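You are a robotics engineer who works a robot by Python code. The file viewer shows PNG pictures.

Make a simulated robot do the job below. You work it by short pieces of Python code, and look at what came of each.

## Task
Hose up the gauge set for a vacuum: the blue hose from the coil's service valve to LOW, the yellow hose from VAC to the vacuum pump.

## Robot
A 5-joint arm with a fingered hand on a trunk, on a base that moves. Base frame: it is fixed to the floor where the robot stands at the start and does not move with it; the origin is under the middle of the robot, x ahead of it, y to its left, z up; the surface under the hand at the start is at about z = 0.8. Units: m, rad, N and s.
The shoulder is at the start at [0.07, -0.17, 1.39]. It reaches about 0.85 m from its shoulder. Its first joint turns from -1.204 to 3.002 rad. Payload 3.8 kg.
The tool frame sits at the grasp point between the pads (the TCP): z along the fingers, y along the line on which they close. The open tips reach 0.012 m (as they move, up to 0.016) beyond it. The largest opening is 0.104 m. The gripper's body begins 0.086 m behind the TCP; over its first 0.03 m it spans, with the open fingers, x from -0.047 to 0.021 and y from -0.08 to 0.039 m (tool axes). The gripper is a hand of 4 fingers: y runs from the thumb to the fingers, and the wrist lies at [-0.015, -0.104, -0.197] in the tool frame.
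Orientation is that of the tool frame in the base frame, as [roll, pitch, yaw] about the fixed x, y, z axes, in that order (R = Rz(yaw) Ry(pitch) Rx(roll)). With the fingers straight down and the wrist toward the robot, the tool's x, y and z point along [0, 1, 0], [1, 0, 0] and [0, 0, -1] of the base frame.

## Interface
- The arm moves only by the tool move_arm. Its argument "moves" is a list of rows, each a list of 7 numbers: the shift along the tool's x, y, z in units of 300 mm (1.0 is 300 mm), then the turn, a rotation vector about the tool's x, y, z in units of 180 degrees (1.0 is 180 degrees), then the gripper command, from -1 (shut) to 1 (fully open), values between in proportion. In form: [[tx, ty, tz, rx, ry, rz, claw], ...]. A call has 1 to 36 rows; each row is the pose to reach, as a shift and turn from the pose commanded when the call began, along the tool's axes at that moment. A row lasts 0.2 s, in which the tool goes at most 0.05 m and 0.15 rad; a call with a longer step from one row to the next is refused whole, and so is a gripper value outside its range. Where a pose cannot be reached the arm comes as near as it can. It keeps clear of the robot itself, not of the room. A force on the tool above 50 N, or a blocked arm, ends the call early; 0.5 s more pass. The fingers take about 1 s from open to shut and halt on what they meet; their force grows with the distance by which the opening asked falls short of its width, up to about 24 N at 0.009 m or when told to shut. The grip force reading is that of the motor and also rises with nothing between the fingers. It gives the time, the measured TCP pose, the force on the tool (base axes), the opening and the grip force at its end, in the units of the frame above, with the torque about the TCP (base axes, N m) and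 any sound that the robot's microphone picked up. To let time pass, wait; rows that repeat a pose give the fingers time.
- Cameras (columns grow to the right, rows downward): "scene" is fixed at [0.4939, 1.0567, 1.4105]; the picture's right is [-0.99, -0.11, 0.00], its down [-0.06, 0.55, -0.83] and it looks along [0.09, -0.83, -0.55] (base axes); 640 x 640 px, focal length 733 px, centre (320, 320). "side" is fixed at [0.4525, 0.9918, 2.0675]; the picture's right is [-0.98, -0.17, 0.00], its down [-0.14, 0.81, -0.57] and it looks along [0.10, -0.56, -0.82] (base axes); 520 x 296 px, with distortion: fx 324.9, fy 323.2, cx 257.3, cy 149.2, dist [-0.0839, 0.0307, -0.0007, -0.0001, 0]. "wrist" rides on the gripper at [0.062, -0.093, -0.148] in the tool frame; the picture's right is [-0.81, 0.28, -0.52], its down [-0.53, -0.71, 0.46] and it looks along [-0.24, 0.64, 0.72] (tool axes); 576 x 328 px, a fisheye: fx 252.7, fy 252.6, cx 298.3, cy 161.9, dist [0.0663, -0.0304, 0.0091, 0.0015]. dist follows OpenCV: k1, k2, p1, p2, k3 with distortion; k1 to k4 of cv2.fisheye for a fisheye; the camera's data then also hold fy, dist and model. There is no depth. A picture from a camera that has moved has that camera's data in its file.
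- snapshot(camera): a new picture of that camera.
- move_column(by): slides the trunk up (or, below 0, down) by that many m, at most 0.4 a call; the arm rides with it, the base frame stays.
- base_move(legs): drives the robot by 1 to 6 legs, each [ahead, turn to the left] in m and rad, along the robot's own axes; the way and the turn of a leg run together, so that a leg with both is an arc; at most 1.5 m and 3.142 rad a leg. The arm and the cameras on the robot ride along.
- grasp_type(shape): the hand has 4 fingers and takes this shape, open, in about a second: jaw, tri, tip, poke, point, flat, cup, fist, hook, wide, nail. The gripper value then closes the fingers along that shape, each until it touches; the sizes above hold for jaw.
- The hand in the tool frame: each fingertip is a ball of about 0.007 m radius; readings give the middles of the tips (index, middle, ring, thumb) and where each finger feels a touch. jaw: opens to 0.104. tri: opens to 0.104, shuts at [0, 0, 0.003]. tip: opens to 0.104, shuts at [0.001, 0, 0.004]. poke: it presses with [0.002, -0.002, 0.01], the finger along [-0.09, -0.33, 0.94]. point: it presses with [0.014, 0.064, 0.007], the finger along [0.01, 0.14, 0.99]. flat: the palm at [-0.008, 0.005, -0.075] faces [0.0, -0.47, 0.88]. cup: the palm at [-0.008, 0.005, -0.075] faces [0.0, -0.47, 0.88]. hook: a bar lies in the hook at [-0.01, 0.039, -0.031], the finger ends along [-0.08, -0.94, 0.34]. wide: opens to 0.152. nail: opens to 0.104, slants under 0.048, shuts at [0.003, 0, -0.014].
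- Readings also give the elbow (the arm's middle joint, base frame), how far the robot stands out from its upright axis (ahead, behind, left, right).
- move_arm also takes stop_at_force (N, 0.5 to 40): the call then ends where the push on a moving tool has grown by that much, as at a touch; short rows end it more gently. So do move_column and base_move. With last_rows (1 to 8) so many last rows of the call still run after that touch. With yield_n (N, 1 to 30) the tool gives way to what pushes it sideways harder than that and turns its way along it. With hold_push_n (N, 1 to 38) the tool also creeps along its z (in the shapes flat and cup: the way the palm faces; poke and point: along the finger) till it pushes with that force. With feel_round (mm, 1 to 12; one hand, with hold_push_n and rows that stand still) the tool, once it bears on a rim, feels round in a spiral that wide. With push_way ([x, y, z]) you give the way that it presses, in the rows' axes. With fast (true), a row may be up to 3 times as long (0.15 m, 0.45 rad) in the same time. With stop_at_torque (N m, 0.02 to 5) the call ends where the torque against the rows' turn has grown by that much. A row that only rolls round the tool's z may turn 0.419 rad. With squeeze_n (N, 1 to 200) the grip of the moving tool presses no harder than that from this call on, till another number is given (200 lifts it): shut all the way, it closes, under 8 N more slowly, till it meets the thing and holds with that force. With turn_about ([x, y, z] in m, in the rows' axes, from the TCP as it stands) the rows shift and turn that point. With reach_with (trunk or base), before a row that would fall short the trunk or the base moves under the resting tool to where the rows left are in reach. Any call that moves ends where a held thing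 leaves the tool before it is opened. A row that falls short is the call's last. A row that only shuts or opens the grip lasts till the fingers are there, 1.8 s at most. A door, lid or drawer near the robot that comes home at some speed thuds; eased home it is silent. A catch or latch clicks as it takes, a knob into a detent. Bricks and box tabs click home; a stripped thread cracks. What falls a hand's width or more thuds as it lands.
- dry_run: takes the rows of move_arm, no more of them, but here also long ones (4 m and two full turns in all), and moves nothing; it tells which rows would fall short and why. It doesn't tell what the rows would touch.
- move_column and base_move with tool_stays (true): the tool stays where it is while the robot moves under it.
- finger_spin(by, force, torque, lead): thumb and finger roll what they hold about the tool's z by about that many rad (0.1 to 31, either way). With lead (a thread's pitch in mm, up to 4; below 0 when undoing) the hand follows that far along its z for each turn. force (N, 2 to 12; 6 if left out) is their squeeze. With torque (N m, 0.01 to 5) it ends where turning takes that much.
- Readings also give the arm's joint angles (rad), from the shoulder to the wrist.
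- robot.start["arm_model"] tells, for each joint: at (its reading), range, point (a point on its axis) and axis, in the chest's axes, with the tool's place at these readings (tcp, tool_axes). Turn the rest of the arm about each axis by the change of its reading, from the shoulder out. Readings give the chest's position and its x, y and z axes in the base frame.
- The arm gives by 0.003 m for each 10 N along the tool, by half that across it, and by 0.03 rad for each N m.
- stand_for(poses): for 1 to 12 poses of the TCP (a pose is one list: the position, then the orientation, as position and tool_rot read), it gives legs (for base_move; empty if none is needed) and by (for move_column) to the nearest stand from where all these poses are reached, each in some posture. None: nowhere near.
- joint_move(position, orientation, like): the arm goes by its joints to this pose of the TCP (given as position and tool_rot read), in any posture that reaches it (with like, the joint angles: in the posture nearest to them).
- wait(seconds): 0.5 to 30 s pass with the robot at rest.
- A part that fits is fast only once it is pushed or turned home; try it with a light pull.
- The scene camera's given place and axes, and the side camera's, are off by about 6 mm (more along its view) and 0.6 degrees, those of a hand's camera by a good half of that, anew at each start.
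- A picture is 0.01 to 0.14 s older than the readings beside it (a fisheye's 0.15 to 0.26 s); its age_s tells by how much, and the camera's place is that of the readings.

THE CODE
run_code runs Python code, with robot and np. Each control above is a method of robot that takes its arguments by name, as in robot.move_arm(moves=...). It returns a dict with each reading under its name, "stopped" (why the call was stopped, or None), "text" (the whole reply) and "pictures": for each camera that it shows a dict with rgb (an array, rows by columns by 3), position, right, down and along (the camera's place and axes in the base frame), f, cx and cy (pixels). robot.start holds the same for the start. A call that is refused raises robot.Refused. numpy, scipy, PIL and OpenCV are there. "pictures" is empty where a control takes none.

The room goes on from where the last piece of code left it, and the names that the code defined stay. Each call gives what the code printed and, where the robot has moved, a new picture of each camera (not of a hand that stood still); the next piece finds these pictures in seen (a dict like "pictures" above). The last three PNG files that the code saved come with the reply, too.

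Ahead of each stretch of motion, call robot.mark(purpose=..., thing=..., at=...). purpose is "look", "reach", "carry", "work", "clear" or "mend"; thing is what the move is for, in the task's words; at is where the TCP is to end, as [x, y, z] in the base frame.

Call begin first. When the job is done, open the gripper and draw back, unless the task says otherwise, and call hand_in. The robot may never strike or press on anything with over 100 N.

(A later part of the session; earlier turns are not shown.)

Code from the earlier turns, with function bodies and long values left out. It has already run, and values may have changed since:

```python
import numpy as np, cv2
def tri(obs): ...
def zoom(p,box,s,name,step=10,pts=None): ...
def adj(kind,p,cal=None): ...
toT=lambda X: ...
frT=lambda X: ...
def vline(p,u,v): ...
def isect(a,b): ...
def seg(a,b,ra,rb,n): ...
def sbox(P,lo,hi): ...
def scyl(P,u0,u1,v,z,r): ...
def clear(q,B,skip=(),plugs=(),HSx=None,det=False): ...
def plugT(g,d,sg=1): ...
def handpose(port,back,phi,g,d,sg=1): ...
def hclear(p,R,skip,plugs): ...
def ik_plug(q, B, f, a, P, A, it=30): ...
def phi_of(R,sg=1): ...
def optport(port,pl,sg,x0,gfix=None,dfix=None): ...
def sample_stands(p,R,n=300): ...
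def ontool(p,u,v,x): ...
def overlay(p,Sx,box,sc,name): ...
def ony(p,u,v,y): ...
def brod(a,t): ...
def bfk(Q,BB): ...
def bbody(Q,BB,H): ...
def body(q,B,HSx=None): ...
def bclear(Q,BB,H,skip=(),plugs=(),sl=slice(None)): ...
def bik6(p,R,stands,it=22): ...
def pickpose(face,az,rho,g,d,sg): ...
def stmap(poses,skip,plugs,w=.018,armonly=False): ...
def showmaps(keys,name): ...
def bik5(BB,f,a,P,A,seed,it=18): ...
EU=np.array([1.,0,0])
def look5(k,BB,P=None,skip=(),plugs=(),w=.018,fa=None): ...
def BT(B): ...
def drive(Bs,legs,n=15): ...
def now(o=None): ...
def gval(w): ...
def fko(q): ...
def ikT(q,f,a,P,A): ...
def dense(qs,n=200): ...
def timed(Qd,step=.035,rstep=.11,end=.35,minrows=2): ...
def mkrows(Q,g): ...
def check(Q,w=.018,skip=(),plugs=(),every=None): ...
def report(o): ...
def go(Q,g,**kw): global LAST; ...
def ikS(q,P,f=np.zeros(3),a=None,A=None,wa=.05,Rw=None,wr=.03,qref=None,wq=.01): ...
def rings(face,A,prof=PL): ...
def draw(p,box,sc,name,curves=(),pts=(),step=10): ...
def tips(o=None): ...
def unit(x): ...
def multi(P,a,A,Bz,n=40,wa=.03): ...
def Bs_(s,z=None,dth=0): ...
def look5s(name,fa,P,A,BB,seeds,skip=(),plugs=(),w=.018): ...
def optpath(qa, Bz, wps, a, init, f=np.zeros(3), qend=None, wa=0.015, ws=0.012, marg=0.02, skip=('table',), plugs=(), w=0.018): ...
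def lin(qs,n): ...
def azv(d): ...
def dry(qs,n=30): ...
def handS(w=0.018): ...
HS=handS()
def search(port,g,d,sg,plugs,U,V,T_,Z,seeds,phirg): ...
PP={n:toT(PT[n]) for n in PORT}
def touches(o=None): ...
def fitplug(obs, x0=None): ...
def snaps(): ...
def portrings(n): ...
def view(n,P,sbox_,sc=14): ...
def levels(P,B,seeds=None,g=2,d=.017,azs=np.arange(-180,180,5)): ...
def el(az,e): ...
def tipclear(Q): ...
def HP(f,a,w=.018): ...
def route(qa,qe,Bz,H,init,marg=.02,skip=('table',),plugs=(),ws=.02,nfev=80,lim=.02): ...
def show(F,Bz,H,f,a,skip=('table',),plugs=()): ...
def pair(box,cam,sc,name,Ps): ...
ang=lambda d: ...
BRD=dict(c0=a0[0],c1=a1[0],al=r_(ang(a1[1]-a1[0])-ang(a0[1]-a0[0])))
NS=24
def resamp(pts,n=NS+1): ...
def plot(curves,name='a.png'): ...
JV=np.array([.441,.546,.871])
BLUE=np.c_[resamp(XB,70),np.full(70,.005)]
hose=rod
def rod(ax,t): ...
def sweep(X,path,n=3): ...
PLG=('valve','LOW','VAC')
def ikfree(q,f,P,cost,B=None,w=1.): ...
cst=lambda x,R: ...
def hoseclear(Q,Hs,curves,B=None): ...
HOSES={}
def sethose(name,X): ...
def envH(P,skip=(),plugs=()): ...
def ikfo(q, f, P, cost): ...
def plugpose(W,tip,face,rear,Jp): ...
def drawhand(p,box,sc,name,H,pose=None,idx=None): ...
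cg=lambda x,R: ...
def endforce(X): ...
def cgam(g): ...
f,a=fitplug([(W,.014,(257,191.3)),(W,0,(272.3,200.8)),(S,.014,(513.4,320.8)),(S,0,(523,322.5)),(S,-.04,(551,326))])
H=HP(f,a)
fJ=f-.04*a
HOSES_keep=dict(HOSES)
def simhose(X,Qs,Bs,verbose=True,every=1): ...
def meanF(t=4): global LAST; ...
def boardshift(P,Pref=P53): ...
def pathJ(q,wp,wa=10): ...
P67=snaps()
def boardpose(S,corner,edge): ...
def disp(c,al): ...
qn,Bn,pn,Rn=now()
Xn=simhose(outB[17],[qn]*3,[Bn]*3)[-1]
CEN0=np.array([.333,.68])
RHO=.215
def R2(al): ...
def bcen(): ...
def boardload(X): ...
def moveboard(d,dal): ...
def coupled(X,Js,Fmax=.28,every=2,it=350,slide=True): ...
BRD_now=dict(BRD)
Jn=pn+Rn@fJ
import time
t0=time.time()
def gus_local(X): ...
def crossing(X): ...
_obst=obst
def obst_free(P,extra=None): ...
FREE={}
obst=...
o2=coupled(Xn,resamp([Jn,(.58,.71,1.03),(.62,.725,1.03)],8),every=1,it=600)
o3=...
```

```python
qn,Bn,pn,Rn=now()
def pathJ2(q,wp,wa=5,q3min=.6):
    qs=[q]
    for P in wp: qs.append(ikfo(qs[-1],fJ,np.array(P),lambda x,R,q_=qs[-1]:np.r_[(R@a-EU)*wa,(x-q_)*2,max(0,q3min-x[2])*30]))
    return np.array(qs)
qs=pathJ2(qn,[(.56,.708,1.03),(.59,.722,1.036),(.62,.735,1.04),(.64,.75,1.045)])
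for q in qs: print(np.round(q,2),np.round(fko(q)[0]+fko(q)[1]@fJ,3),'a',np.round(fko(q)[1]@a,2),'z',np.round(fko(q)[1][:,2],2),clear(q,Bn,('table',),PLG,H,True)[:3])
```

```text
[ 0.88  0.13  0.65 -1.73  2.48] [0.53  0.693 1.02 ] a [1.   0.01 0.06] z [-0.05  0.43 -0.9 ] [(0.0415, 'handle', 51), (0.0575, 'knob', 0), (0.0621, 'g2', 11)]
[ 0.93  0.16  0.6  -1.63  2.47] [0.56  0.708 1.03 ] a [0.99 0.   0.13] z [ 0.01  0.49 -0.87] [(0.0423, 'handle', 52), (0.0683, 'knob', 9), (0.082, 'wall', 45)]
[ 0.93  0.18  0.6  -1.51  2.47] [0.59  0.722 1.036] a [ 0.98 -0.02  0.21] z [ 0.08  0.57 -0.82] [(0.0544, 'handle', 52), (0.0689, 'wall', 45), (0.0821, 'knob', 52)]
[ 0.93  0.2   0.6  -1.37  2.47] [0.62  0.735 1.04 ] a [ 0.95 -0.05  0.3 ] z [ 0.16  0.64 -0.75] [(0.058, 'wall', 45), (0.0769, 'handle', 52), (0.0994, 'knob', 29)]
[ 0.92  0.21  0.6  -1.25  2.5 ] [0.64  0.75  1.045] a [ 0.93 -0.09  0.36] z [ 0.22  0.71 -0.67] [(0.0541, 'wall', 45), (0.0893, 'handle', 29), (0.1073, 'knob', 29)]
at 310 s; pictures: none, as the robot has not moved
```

```python
qs=pathJ2(qn,[(.56,.708,1.03),(.59,.722,1.036),(.61,.731,1.039)])
Q=timed(dense(qs),step=.02,rstep=.09,end=.5)
check(Q,w=.014,skip=('table',),plugs=PLG)
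robot.mark(purpose='mend',thing='yellow hose, caught on the instruction board',at=frT(fko(Q[-1])[0]).tolist())
go(Q,-1,stop_at_force=4);meanF()
P68=snaps();boardshift(P68,P67);zoom(P68['side'],(200,160,350,296),6,'b.png')
```

```text
rows 6 min clear (0.0454, 'handle', 18) at 0 end (0.0615, 'wall', 45)
stopped: None | TCP_T [0.6317 0.7303 1.0512] F_T [-0.9212  0.2269 -0.5   ] M_T [-0.0738  0.0442  0.02  ] w 0.0099 gf 16.8
fingertips: [[0.008, 0.0116, 0.0044], [-0.0091, 0.0129, 0.0028], [-0.0251, -0.004, -0.0657], [-0.0011, -0.0132, 0.0028]]
touch: [[0.0078, 0.0079, 0.0035], [-0.0083, 0.009, 0.0032], -, [0.0002, -0.0094, 0.0032]]
joint angles: [0.935, 0.192, 0.0, 0.593, 0.0, -1.419, 2.468]
joints allow a turn about the tool's z of: [0.0, 0.0]
err mm [-0.0375  0.6217  0.6982] rot deg [-0.0682  0.2525 -0.0076]
mean F_T [-0.74  0.17 -0.31] ['touch: [[0.0077, 0.0079, 0.0045], [-0.0066, 0.0074, 0.0046], -, [-0.0003, -0.0088, 0.0035]]']
board px shift [(0, 0, 1.0), (0, 0, 1.0), (0, 0, 0.83)]
at 318 s; pictures: scene, wrist, side, b.png
```

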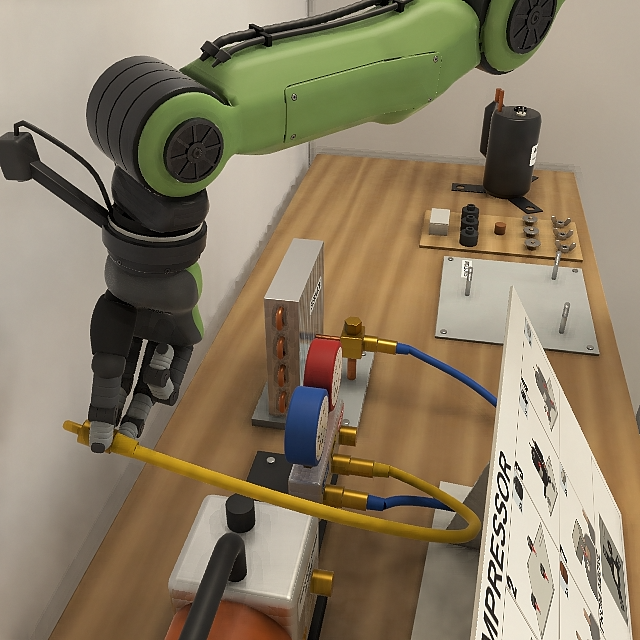

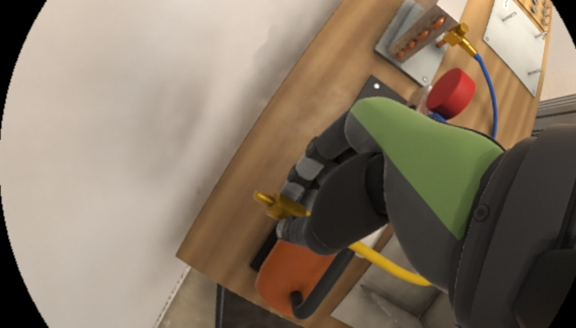

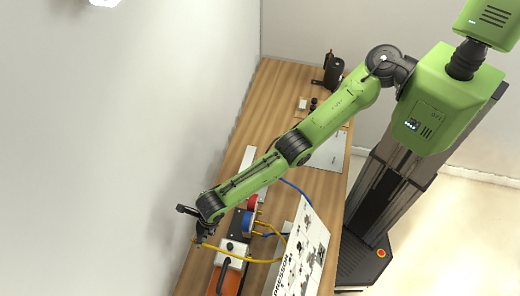

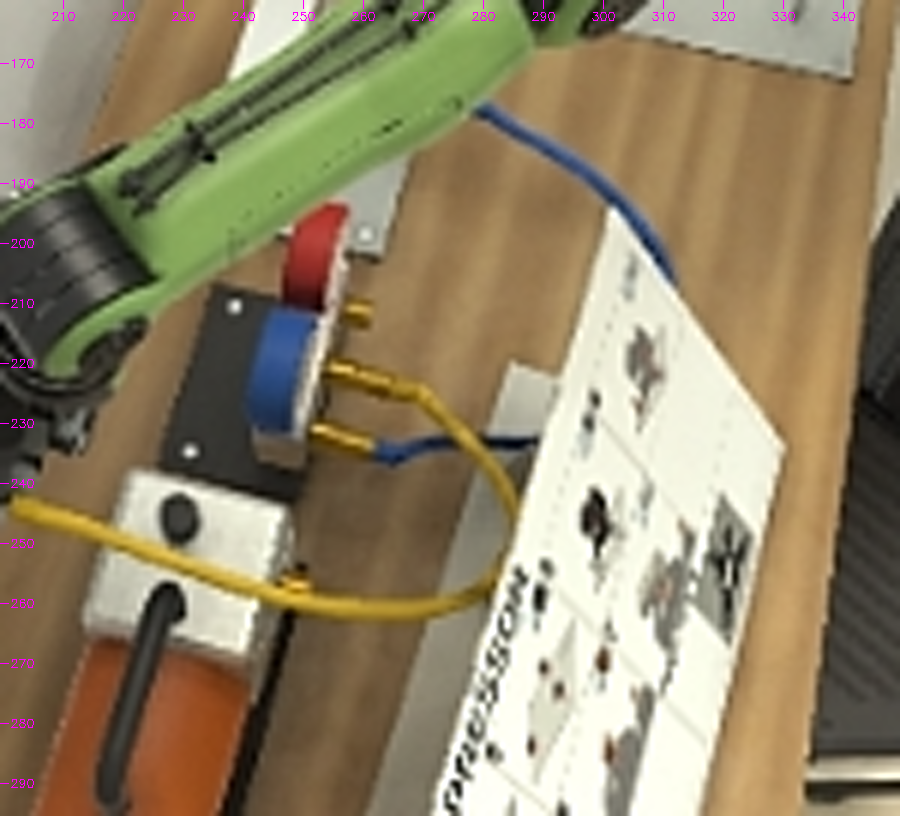

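```python
BRD.update(BRD_now);qn,Bn,pn,Rn=now()
for z in (1.445,1.43,1.42,1.40):
    Bz=np.array([Bn[0],Bn[1],z,Bn[3]]);o=[]
    for du,dz in ((-.018,.018),(-.018,0),(0,0),(.012,0)):
        Q,ok,roll,sv=bik5(np.array([Bz]),f,a,PP['pump']+[du,0,dz],EU,[.45,.08,.9,-1.56,2.49],40)
        c_=clear(Q[0],Bz,('pump','blue'),PLG,HS,True)[:2]
        o.append((bool(ok[0]),round(float(Q[0][2]),2),c_))
    print(z,o)
qe=ikT(np.array([.6,0,.9,-1.7,2.6]),f,a,PP['pump']+[-.019,0,.068],EU)
qs=np.vstack([pathJ2(qn,[(.555,.71,1.022),(.49,.70,1.0),(.438,.694,.968)],wa=10),qe])
Q=timed(dense(qs),step=.02,rstep=.09,end=.5)
check(Q,w=.014,skip=('table',),plugs=PLG,every=1)
print([clear(q,Bn,('table',),PLG,H,True)[0] for q in Q])
```

```text
1.445 [(True, 0.76, [(0.0322, 'pumpb', 6), (0.0344, 'g2', 8)]), (True, 0.63, [(0.0322, 'pumpb', 6), (0.0347, 'pLOW', 14)]), (True, 0.4, [(0.0151, 'pumpb', 5), (0.0188, 'g2', 8)]), (False, 0.26, [(0.0061, 'pumpb', 3), (0.0087, 'g2', 8)])]
1.43 [(True, 0.85, [(0.0322, 'pumpb', 6), (0.0344, 'g2', 8)]), (True, 0.74, [(0.0322, 'pumpb', 6), (0.0342, 'board', 55)]), (True, 0.57, [(0.0151, 'pumpb', 5), (0.0188, 'g2', 8)]), (True, 0.41, [(0.0042, 'pumpb', 3), (0.0092, 'g2', 8)])]
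1.42 [(True, 0.9, [(0.0322, 'pumpb', 6), (0.034, 'board', 55)]), (True, 0.8, [(0.0279, 'board', 55), (0.0322, 'pumpb', 6)]), (True, 0.65, [(0.0151, 'pumpb', 5), (0.0188, 'g2', 8)]), (True, 0.53, [(0.0042, 'pumpb', 3), (0.0093, 'g2', 8)])]
1.4 [(True, 0.99, [(0.0197, 'board', 56), (0.0322, 'pumpb', 6)]), (True, 0.91, [(0.0151, 'board', 56), (0.0322, 'pumpb', 6)]), (True, 0.78, [(0.0151, 'pumpb', 5), (0.0189, 'g2', 8)]), (True, 0.68, [(0.0042, 'pumpb', 3), (0.0094, 'g2', 8)])]
    [0.622 0.726 1.047] [ 0.94  0.19  0.59 -1.46  2.47] (0.0638, 'wall', 45)
    [0.607 0.719 1.041] [ 0.93  0.18  0.59 -1.51  2.47] (0.0569, 'handle', 9)
    [0.59  0.714 1.035] [ 0.92  0.16  0.6  -1.57  2.47] (0.0455, 'handle', 9)
    [0.572 0.709 1.028] [ 0.91  0.15  0.6  -1.62  2.48] (0.0388, 'handle', 9)
    [0.554 0.706 1.022] [ 0.9   0.13  0.6  -1.66  2.49] (0.035, 'handle', 18)
    [0.536 0.703 1.016] [ 0.89  0.11  0.6  -1.7   2.51] (0.029, 'handle', 18)
    [0.519 0.701 1.008] [ 0.88  0.09  0.6  -1.72  2.53] (0.0262, 'handle', 18)
    [0.502 0.7   0.999] [ 0.86  0.07  0.61 -1.73  2.54] (0.0319, 'handle', 18)
    [0.485 0.699 0.989] [ 0.83  0.05  0.63 -1.74  2.56] (0.042, 'pumpb', 0)
    [0.469 0.697 0.978] [ 0.79  0.03  0.66 -1.75  2.58] (0.034, 'pumpb', 0)
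    [0.455 0.694 0.966] [ 0.75  0.01  0.71 -1.75  2.59] (0.0318, 'pumpb', 0)
    [0.445 0.693 0.954] [ 0.68  0.    0.79 -1.72  2.6 ] (0.0342, 'pumpb', 0)
    [0.438 0.692 0.945] [ 0.62 -0.01  0.87 -1.7   2.61] (0.0387, 'pumpb', 1)
rows 13 min clear (0.0262, 'handle', 18) at 6 end (0.0387, 'pumpb', 1)
[(0.0611, 'handle', 52), (0.0488, 'handle', 52), (0.0382, 'handle', 52), (0.0334, 'handle', 52), (0.0304, 'handle', 51), (0.0273, 'handle', 50), (0.0242, 'handle', 50), (0.027, 'handle', 49), (0.0337, 'handle', 49), (0.0333, 'pumpb', 0), (0.0261, 'pumpb', 49), (0.0222, 'pumpb', 49), (0.0245, 'pumpb', 49)]
at 318 s; pictures: none, as the robot has not moved
```

```python
robot.mark(purpose='carry',thing='yellow hose to the vacuum pump',at=frT(PP['pump']-[.017,0,-.004]).tolist())
go(Q,-1,stop_at_force=4);meanF(3)
P69=snaps();boardshift(P69,P67);zoom(P69['side'],(200,160,350,296),6,'b.png');zoom(P69['scene'],(280,420,540,640),4,'a.png',20)
```

```text
stopped: None | TCP_T [0.4394 0.6922 0.944 ] F_T [0.3105 1.1285 1.    ] M_T [-0.0092 -0.0108 -0.05  ] w 0.0094 gf 23.9
fingertips: [[0.0088, 0.0121, 0.0029], [-0.01, 0.0121, 0.0023], [-0.0251, -0.004, -0.0657], [-0.0011, -0.0132, 0.0028]]
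touch: [[0.0068, 0.0084, 0.0038], [-0.0097, 0.0077, 0.0051], -, [-0.0008, -0.0092, 0.0022]]
joint angles: [0.621, -0.009, 0.0, 0.874, 0.0, -1.698, 2.611]
joints allow a turn about the tool's z of: [0.0, 0.0]
err mm [ 1.2559 -0.0079 -0.6843] rot deg [ 0.2952 -0.1361 -0.5342]
mean F_T [0.55 0.9  0.47] ['touch: [[0.0071, 0.0077, 0.0043], [-0.0102, 0.0076, 0.004], -, [-0.0004, -0.0092, 0.0034]]']
board px shift [(4, -13, 0.85), (5, -9, 0.84), (-7, 58, 0.84)]
at 331 s; pictures: scene, wrist, side, b.png, a.png
```

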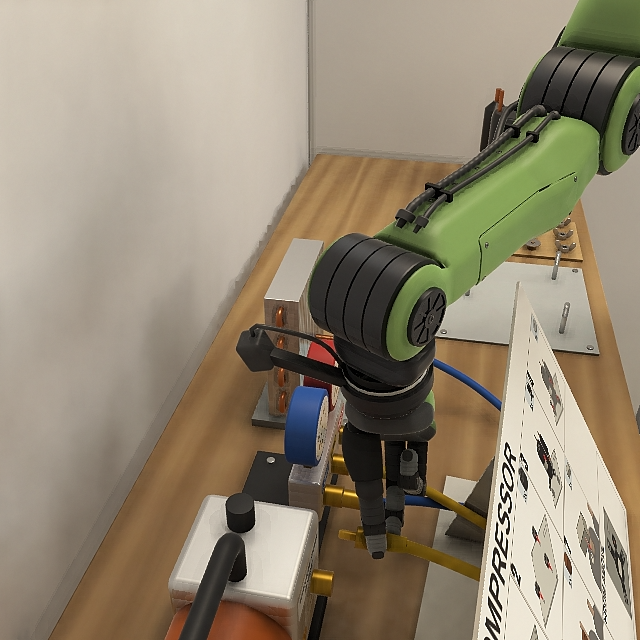

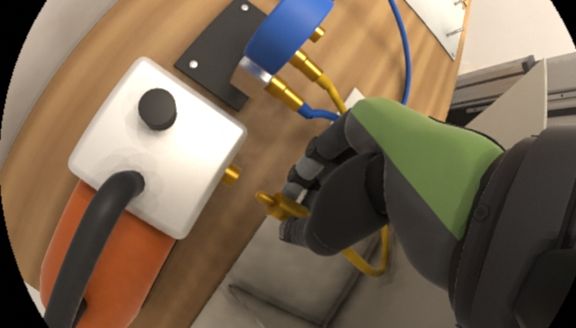

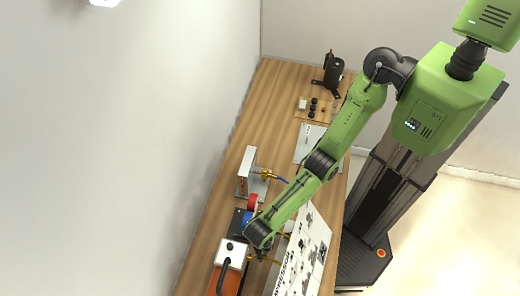

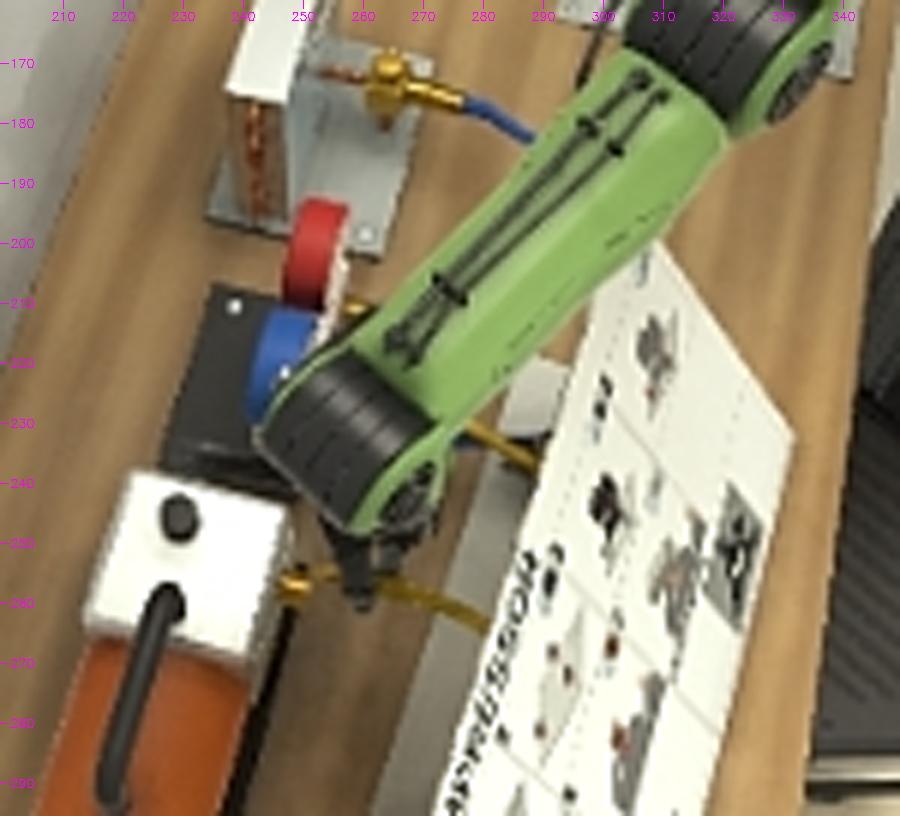

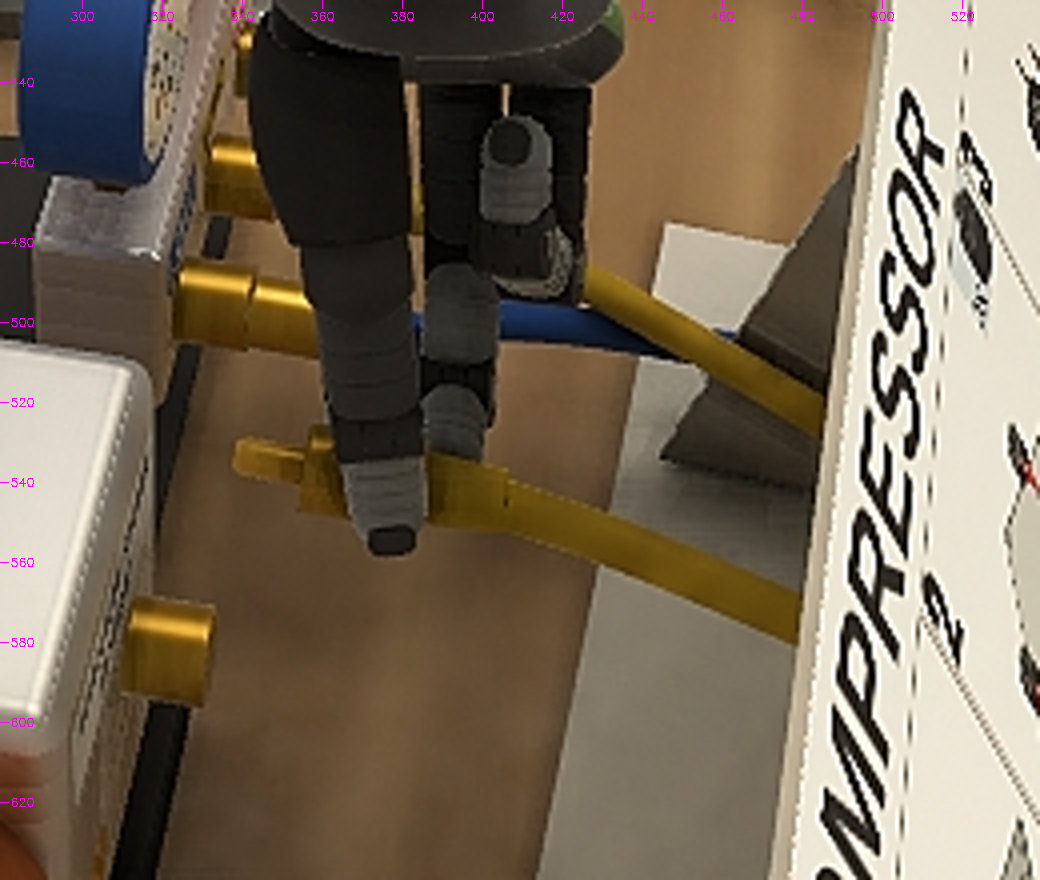

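```python
W=adj('W',P69['wrist']);S=adj('S',P69['scene'])
c,al=boardpose(S,(445.7,475.3),(413.7,639));print(c,np.degrees(al));disp(c,al);BRD.update(c1=c,al=al)
qn,Bn,pn,Rn=now()
draw(W,(210,150,320,235),10,'a.png',curves=rings(pn+Rn@f,Rn@a)+rings(PP['pump'],EU,[(0,.01),(.02,.01)]))
zoom(P69['wrist'],(210,150,320,235),10,'b.png')
draw(S,(300,510,420,610),9,'c.png',curves=rings(pn+Rn@f,Rn@a)+rings(PP['pump'],EU,[(0,.01),(.02,.01)]))
```

```text
[0.3801 0.477 ] -4.843017390227194
   foot centre [-0.0327  0.012 ] 0.0349
   front edge centre [-0.0324  0.0201] 0.0381
   near front corner [-0.0499  0.0209] 0.0541
   near back corner [-0.0506  0.0045] 0.0508
   far back corner [-0.0155  0.003 ] 0.0158
at 331 s; pictures: a.png, b.png, c.png
```

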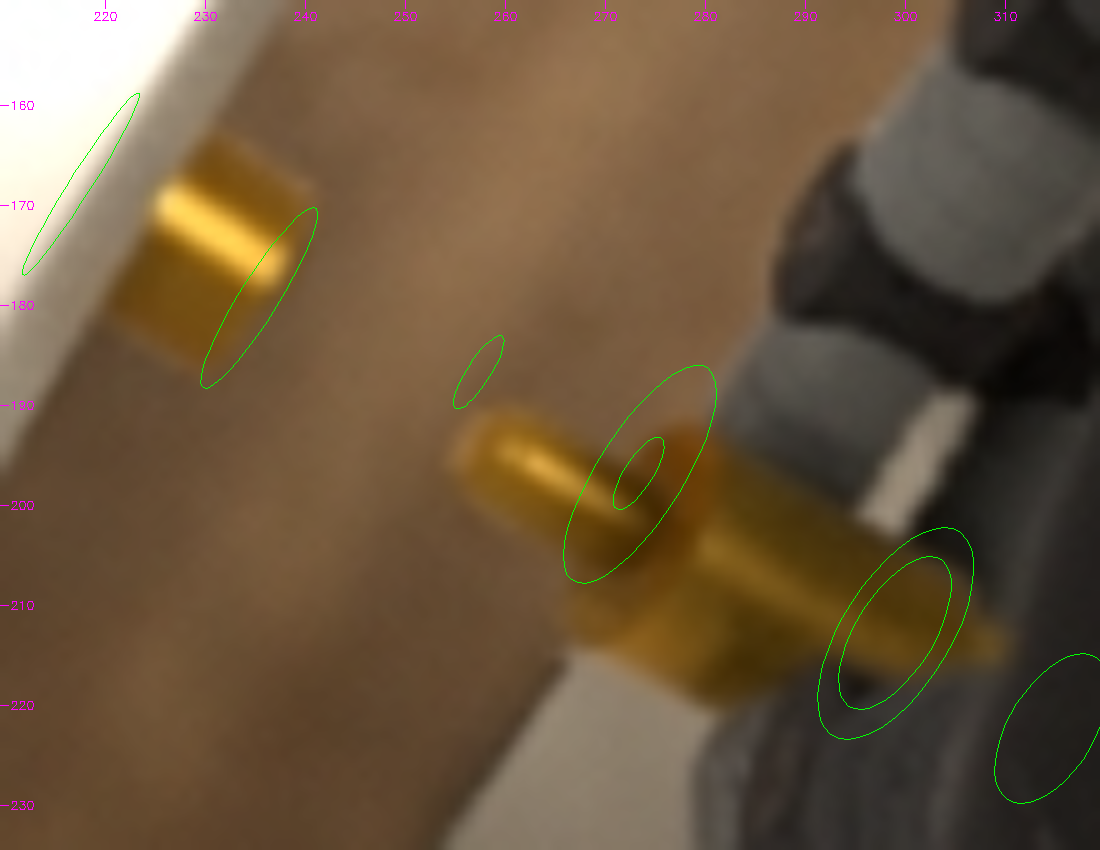

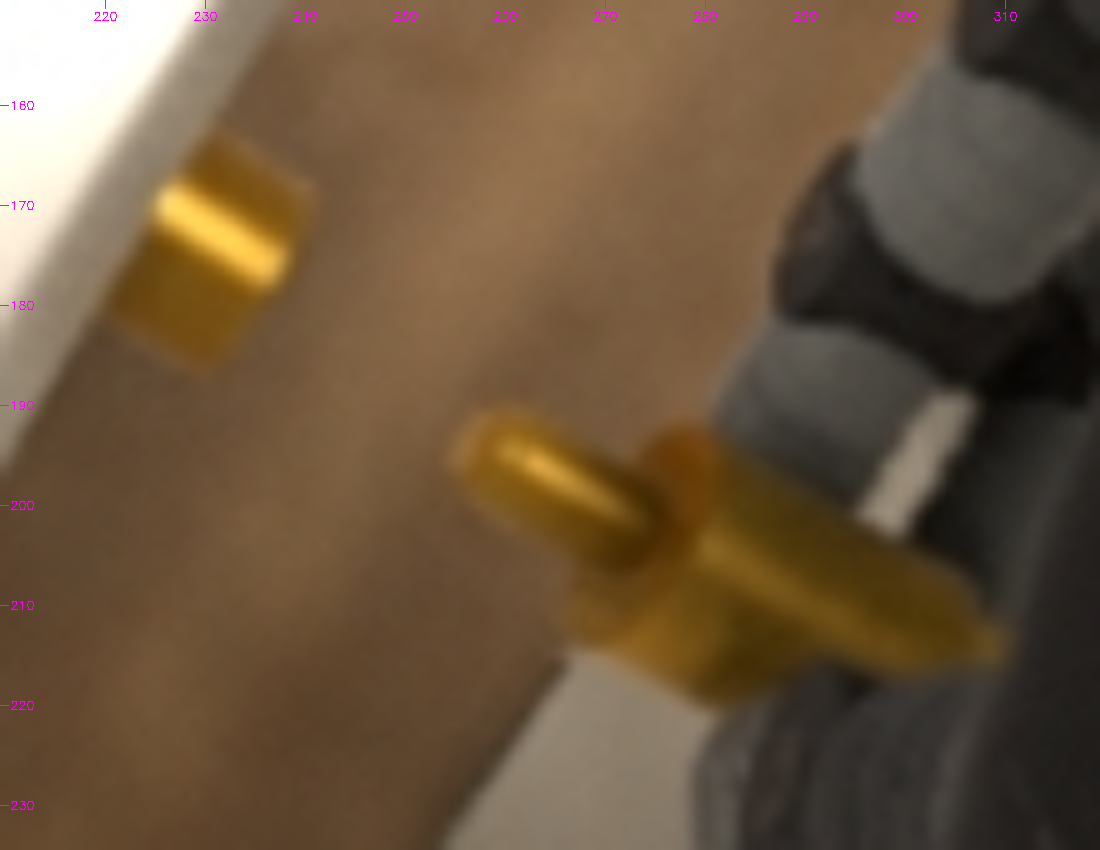

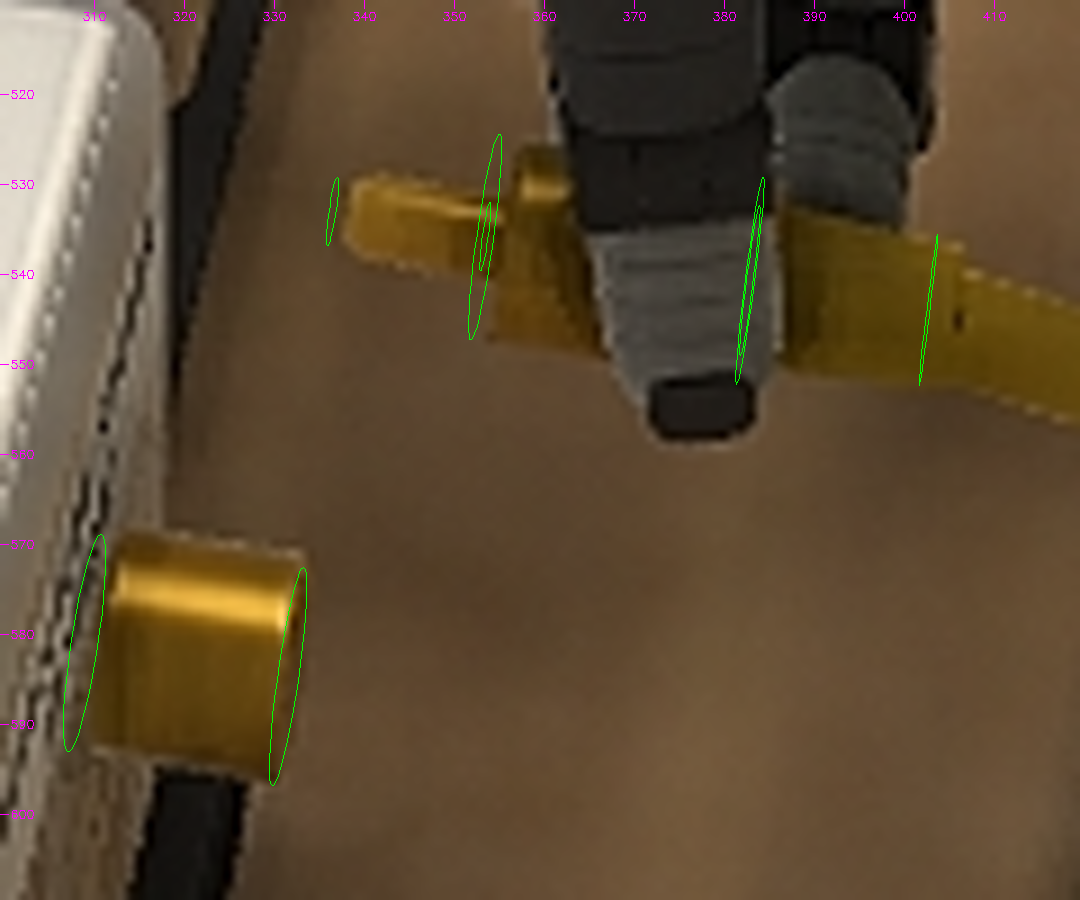

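```python
def rel(W,S,m,t,fc):
    out=[]
    for n,(w_,s_) in (('mouth',m),('tip',t),('face',fc)):
        X,r=tri([(W,*w_),(S,*s_)]);out.append(toT(X));print(n,np.round(toT(X),4),r)
    print('mouth-tip mm',np.round((out[0]-out[1])*1e3,1),'axis',np.round(unit(out[1]-out[2]),3));return out
m_,t_,fc_=rel(W,S,((235,177.2),(331.4,583.4)),((255.3,193.5),(337.7,533.6)),((273,203),(355.8,536.6)))
assert (m_-t_)[0]>.003
LAST=robot.move_column(by=-.054,stop_at_force=4);report(LAST);print(now()[1]);meanF(2)
P70=snaps();boardshift(P70,P69)
zoom(P70['wrist'],(215,160,315,235),11,'a.png');zoom(P70['scene'],(300,535,420,615),9,'b.png')
```

```text
mouth [0.4738 0.69   0.8707] [array([0.4, 0.1]), array([-0.4,  0.1])]
tip [0.4687 0.6964 0.9432] [array([1.4, 0.1]), array([-1.1,  0.5])]
face [0.4539 0.6956 0.9421] [array([1.1, 0. ]), array([-0.9,  0.5])]
mouth-tip mm [  5.1  -6.4 -72.5] axis [0.996 0.052 0.074]
stopped: None | TCP_T [0.4379 0.6929 0.8886] F_T [ 0.0435  0.7058 -0.8   ] M_T [-0.0714  0.0143 -0.03  ] w 0.0094 gf 24.1
fingertips: [[0.0088, 0.0121, 0.0029], [-0.0111, 0.0125, 0.0036], [-0.0251, -0.004, -0.0657], [-0.0005, -0.0137, 0.0031]]
touch: [[0.0075, 0.008, 0.0045], [-0.0096, 0.008, 0.0031], -, [-0.0016, -0.0085, 0.0029]]
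joint angles: [0.621, -0.009, 0.0, 0.871, 0.0, -1.698, 2.611]
[0.0188 0.2833 1.423  1.0458]
mean F_T [0.33 1.21 0.12] ['touch: [[0.0074, 0.007, 0.0041], [-0.01, 0.0077, 0.0035], -, [-0.0014, -0.0092, 0.0029]]']
board px shift [(-2, -7, 0.93), (-1, -5, 0.93), (-8, 40, 0.71)]
at 337 s; pictures: scene, wrist, side, a.png, b.png
```

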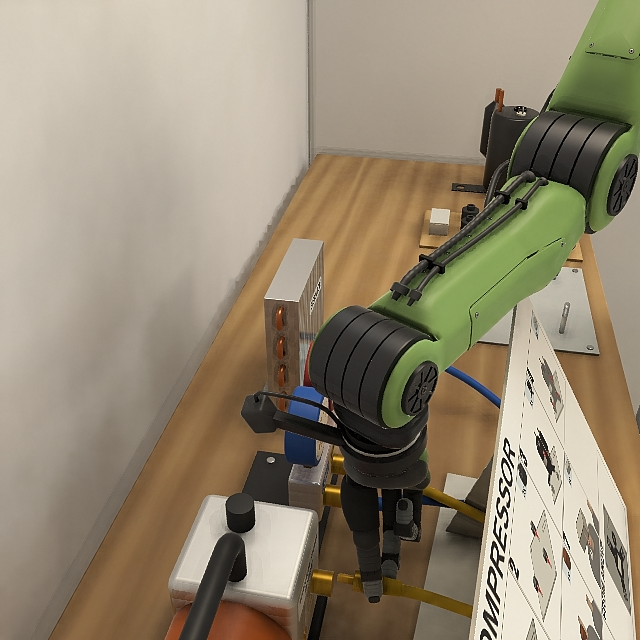

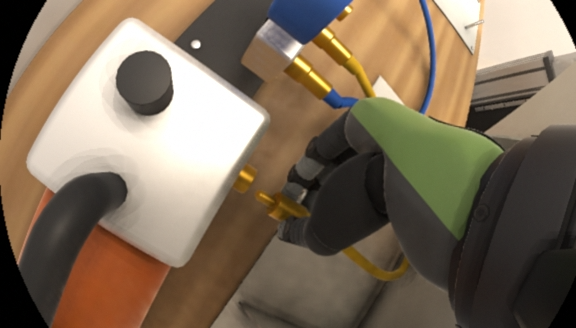

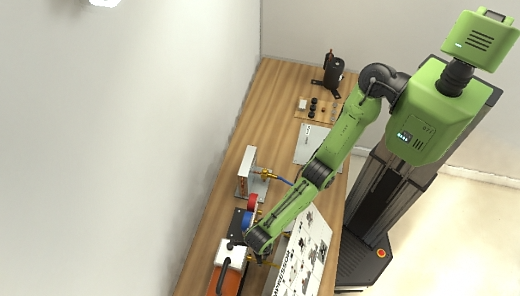

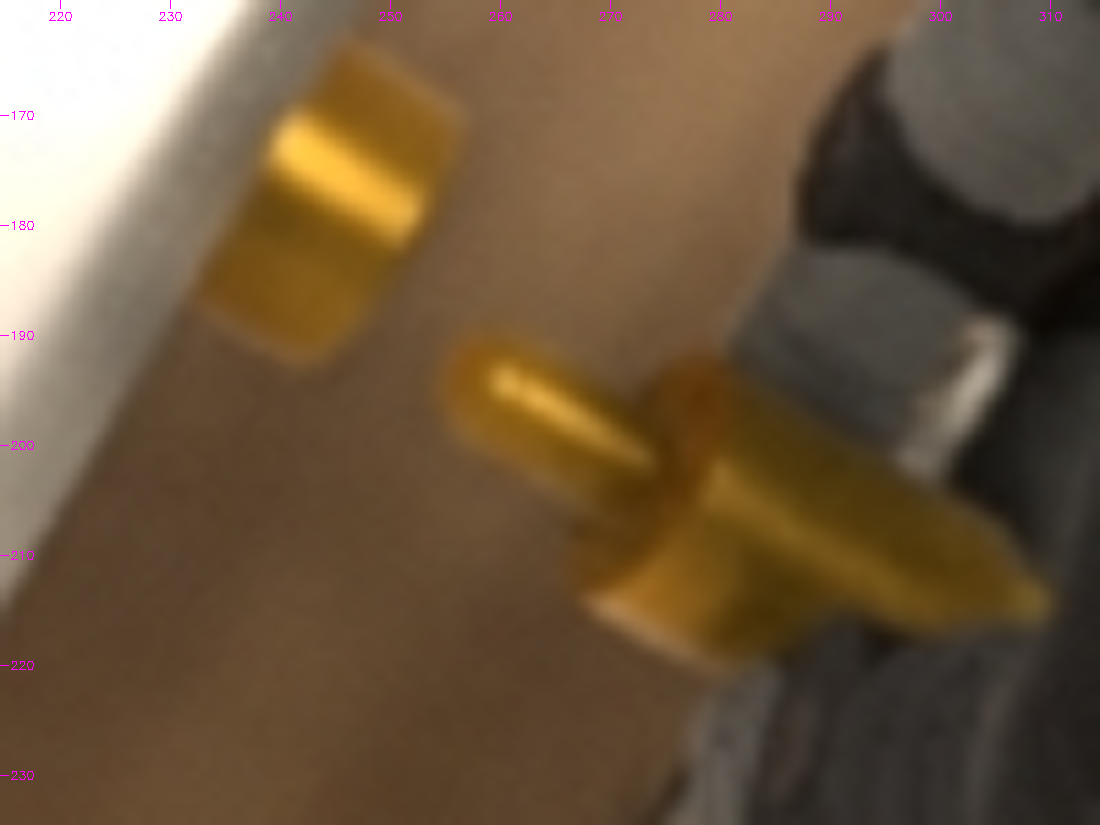

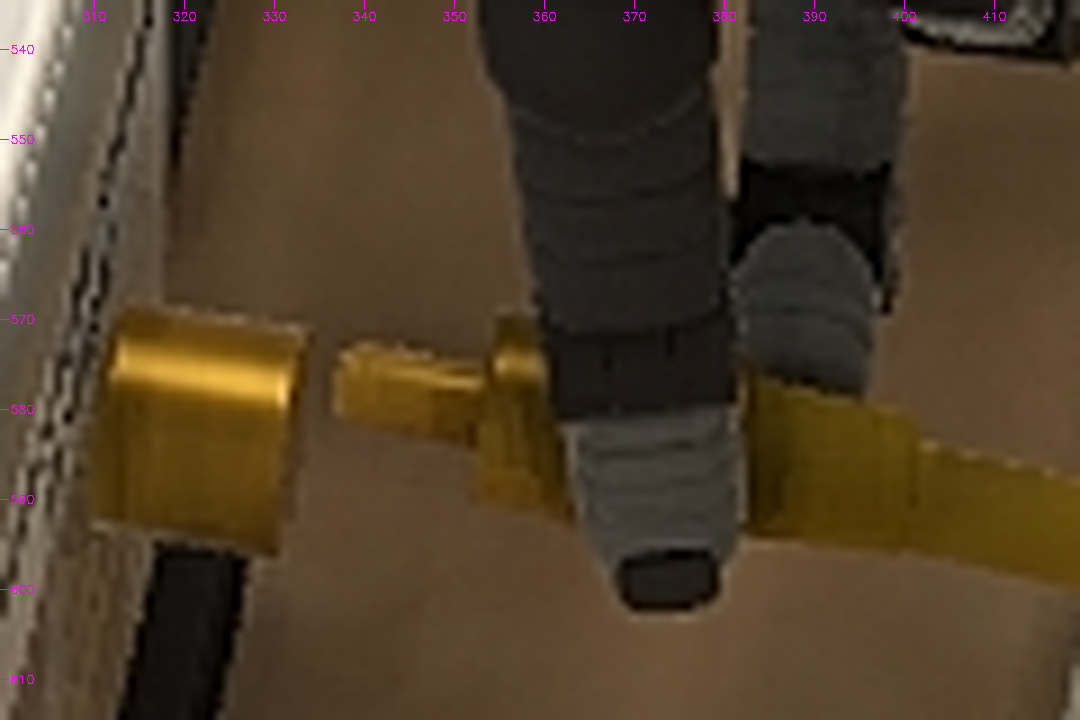

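```python
W=adj('W',P70['wrist']);S=adj('S',P70['scene']);qn,Bn,pn,Rn=now()
m_,t_,fc_=rel(W,S,((250,181.2),(331.5,583.5)),((255,192.7),(336.3,577.2)),((273,203.3),(353.8,579.8)))
f,a=fitplug([(W,.014,(255,192.7)),(W,0,(273,203.3)),(W,-.024,(299.5,217.2)),(S,.014,(336.3,577.2)),(S,0,(353.8,579.8)),(S,-.04,(401.3,588.8))])
print('axis',Rn@a,'face',pn+Rn@f)
draw(W,(215,160,315,235),11,'a.png',curves=rings(pn+Rn@f,Rn@a)+rings(m_,EU,[(0,.01),(.018,.01)]))
draw(S,(300,535,420,615),9,'b.png',curves=rings(pn+Rn@f,Rn@a)+rings(m_,EU,[(0,.01),(.018,.01)]))
```

```text
mouth [0.4731 0.6898 0.8709] [array([-0.5, -0. ]), array([ 0.3, -0.2])]
tip [0.469  0.6955 0.8872] [array([0.9, 0. ]), array([-0.7,  0.3])]
face [0.4539 0.6953 0.8873] [array([ 0.8, -0. ]), array([-0.6,  0.3])]
mouth-tip mm [  4.1  -5.7 -16.4] axis [ 1.     0.014 -0.008]
f [ 0.0163 -0.0018  0.0012] a [ 0.9904 -0.0803 -0.1124] res [ 1.9  0.5  0.2 -0.6 -0.4  0.3  0.2  0.6 -0.9  0.7 -1.3 -0.5]
axis [0.9994 0.0216 0.0281] face [0.4542 0.6951 0.8865]
at 337 s; pictures: a.png, b.png
```

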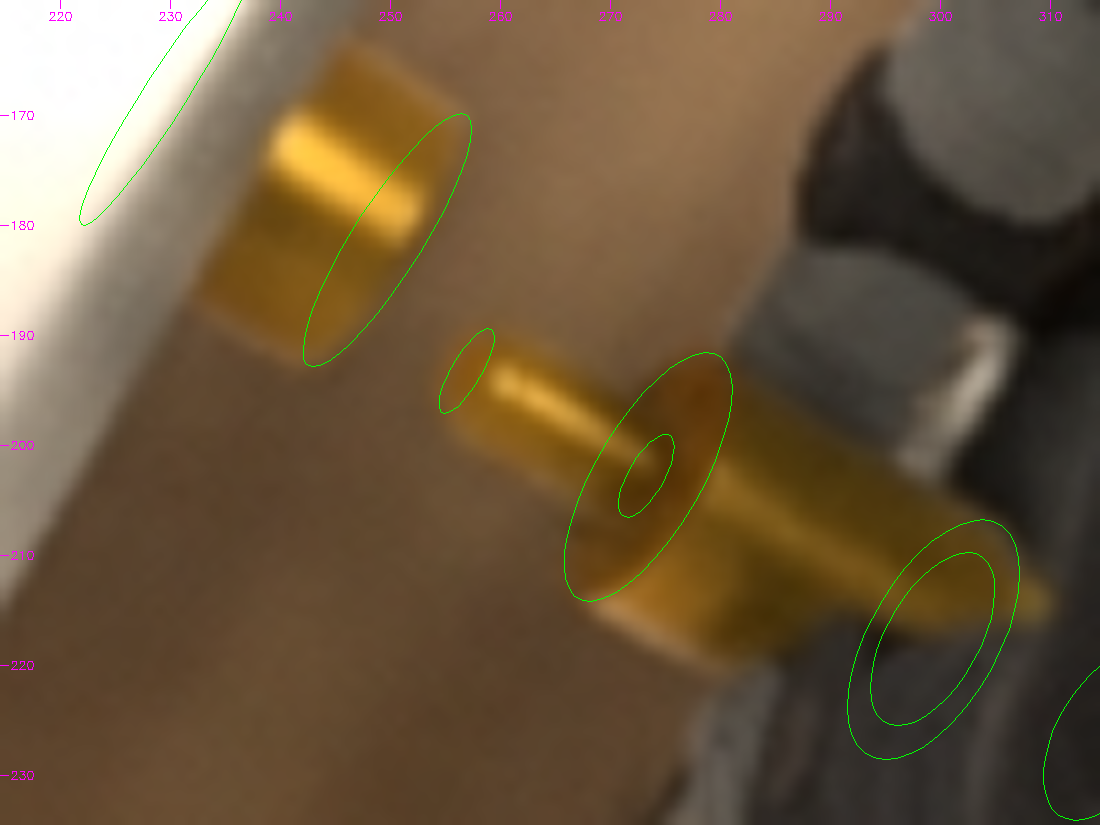

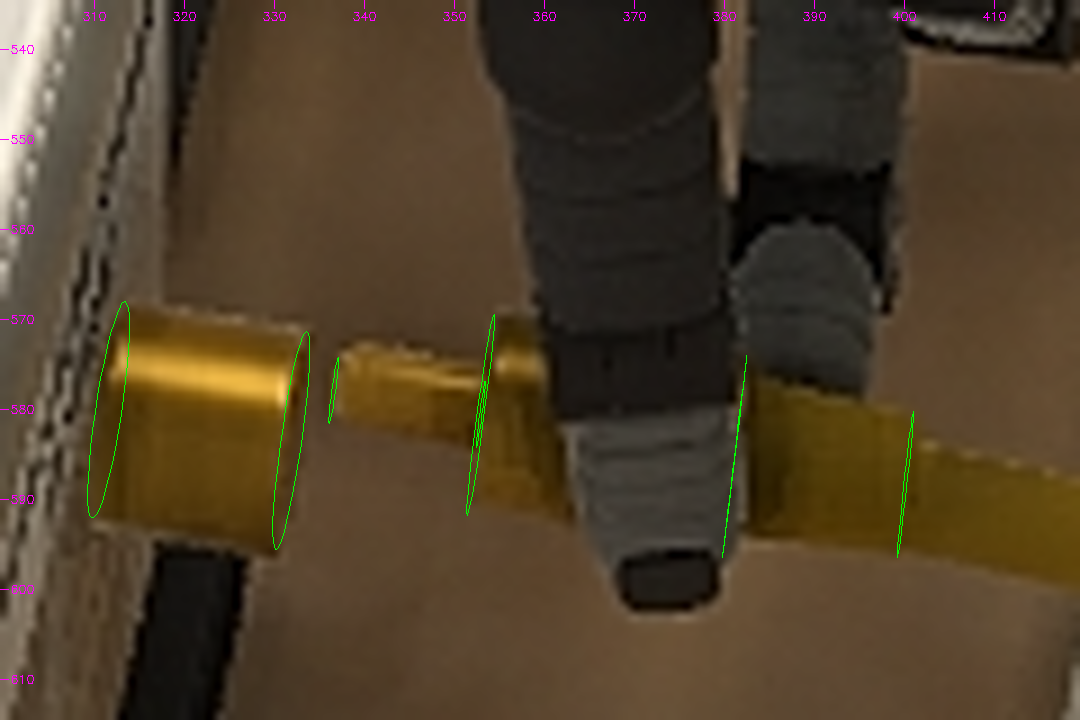

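```python
ft=f+.0148*a;T0=pn+Rn@ft;MOUTH=T0+(m_-t_)
q1=ikT(qn,ft,a,MOUTH-[.0025,0,0],EU)
Q=timed(lin([qn,q1],20),step=.007,end=.6)
check(Q,w=.014,skip=('table','pump','blue'),plugs=PLG)
go(Q,-1,stop_at_force=3.5)
P71=snaps();zoom(P71['wrist'],(225,165,305,225),14,'a.png');zoom(P71['scene'],(305,555,385,615),14,'b.png')
```

```text
rows 4 min clear (0.0312, 'pumpb', 24) at 3 end (0.0312, 'pumpb', 24)
stopped: None | TCP_T [0.4412 0.688  0.8731] F_T [0.3701 1.6349 0.1   ] M_T [-0.0458 -0.0538 -0.05  ] w 0.0094 gf 24.3
fingertips: [[0.0088, 0.0121, 0.0029], [-0.0111, 0.0125, 0.0036], [-0.0251, -0.004, -0.0657], [-0.0005, -0.0137, 0.0031]]
touch: [[0.0068, 0.0081, 0.0036], [-0.0107, 0.0077, 0.0024], -, [-0.0015, -0.0096, 0.0031]]
joint angles: [0.703, -0.005, 0.0, 0.66, 0.0, -1.635, 2.628]
joints allow a turn about the tool's z of: [0.0, 0.0]
err mm [ 1.5857 -0.0749 -0.1307] rot deg [ 0.0595 -0.1429  0.1962]
at 338 s; pictures: scene, wrist, side, a.png, b.png
```

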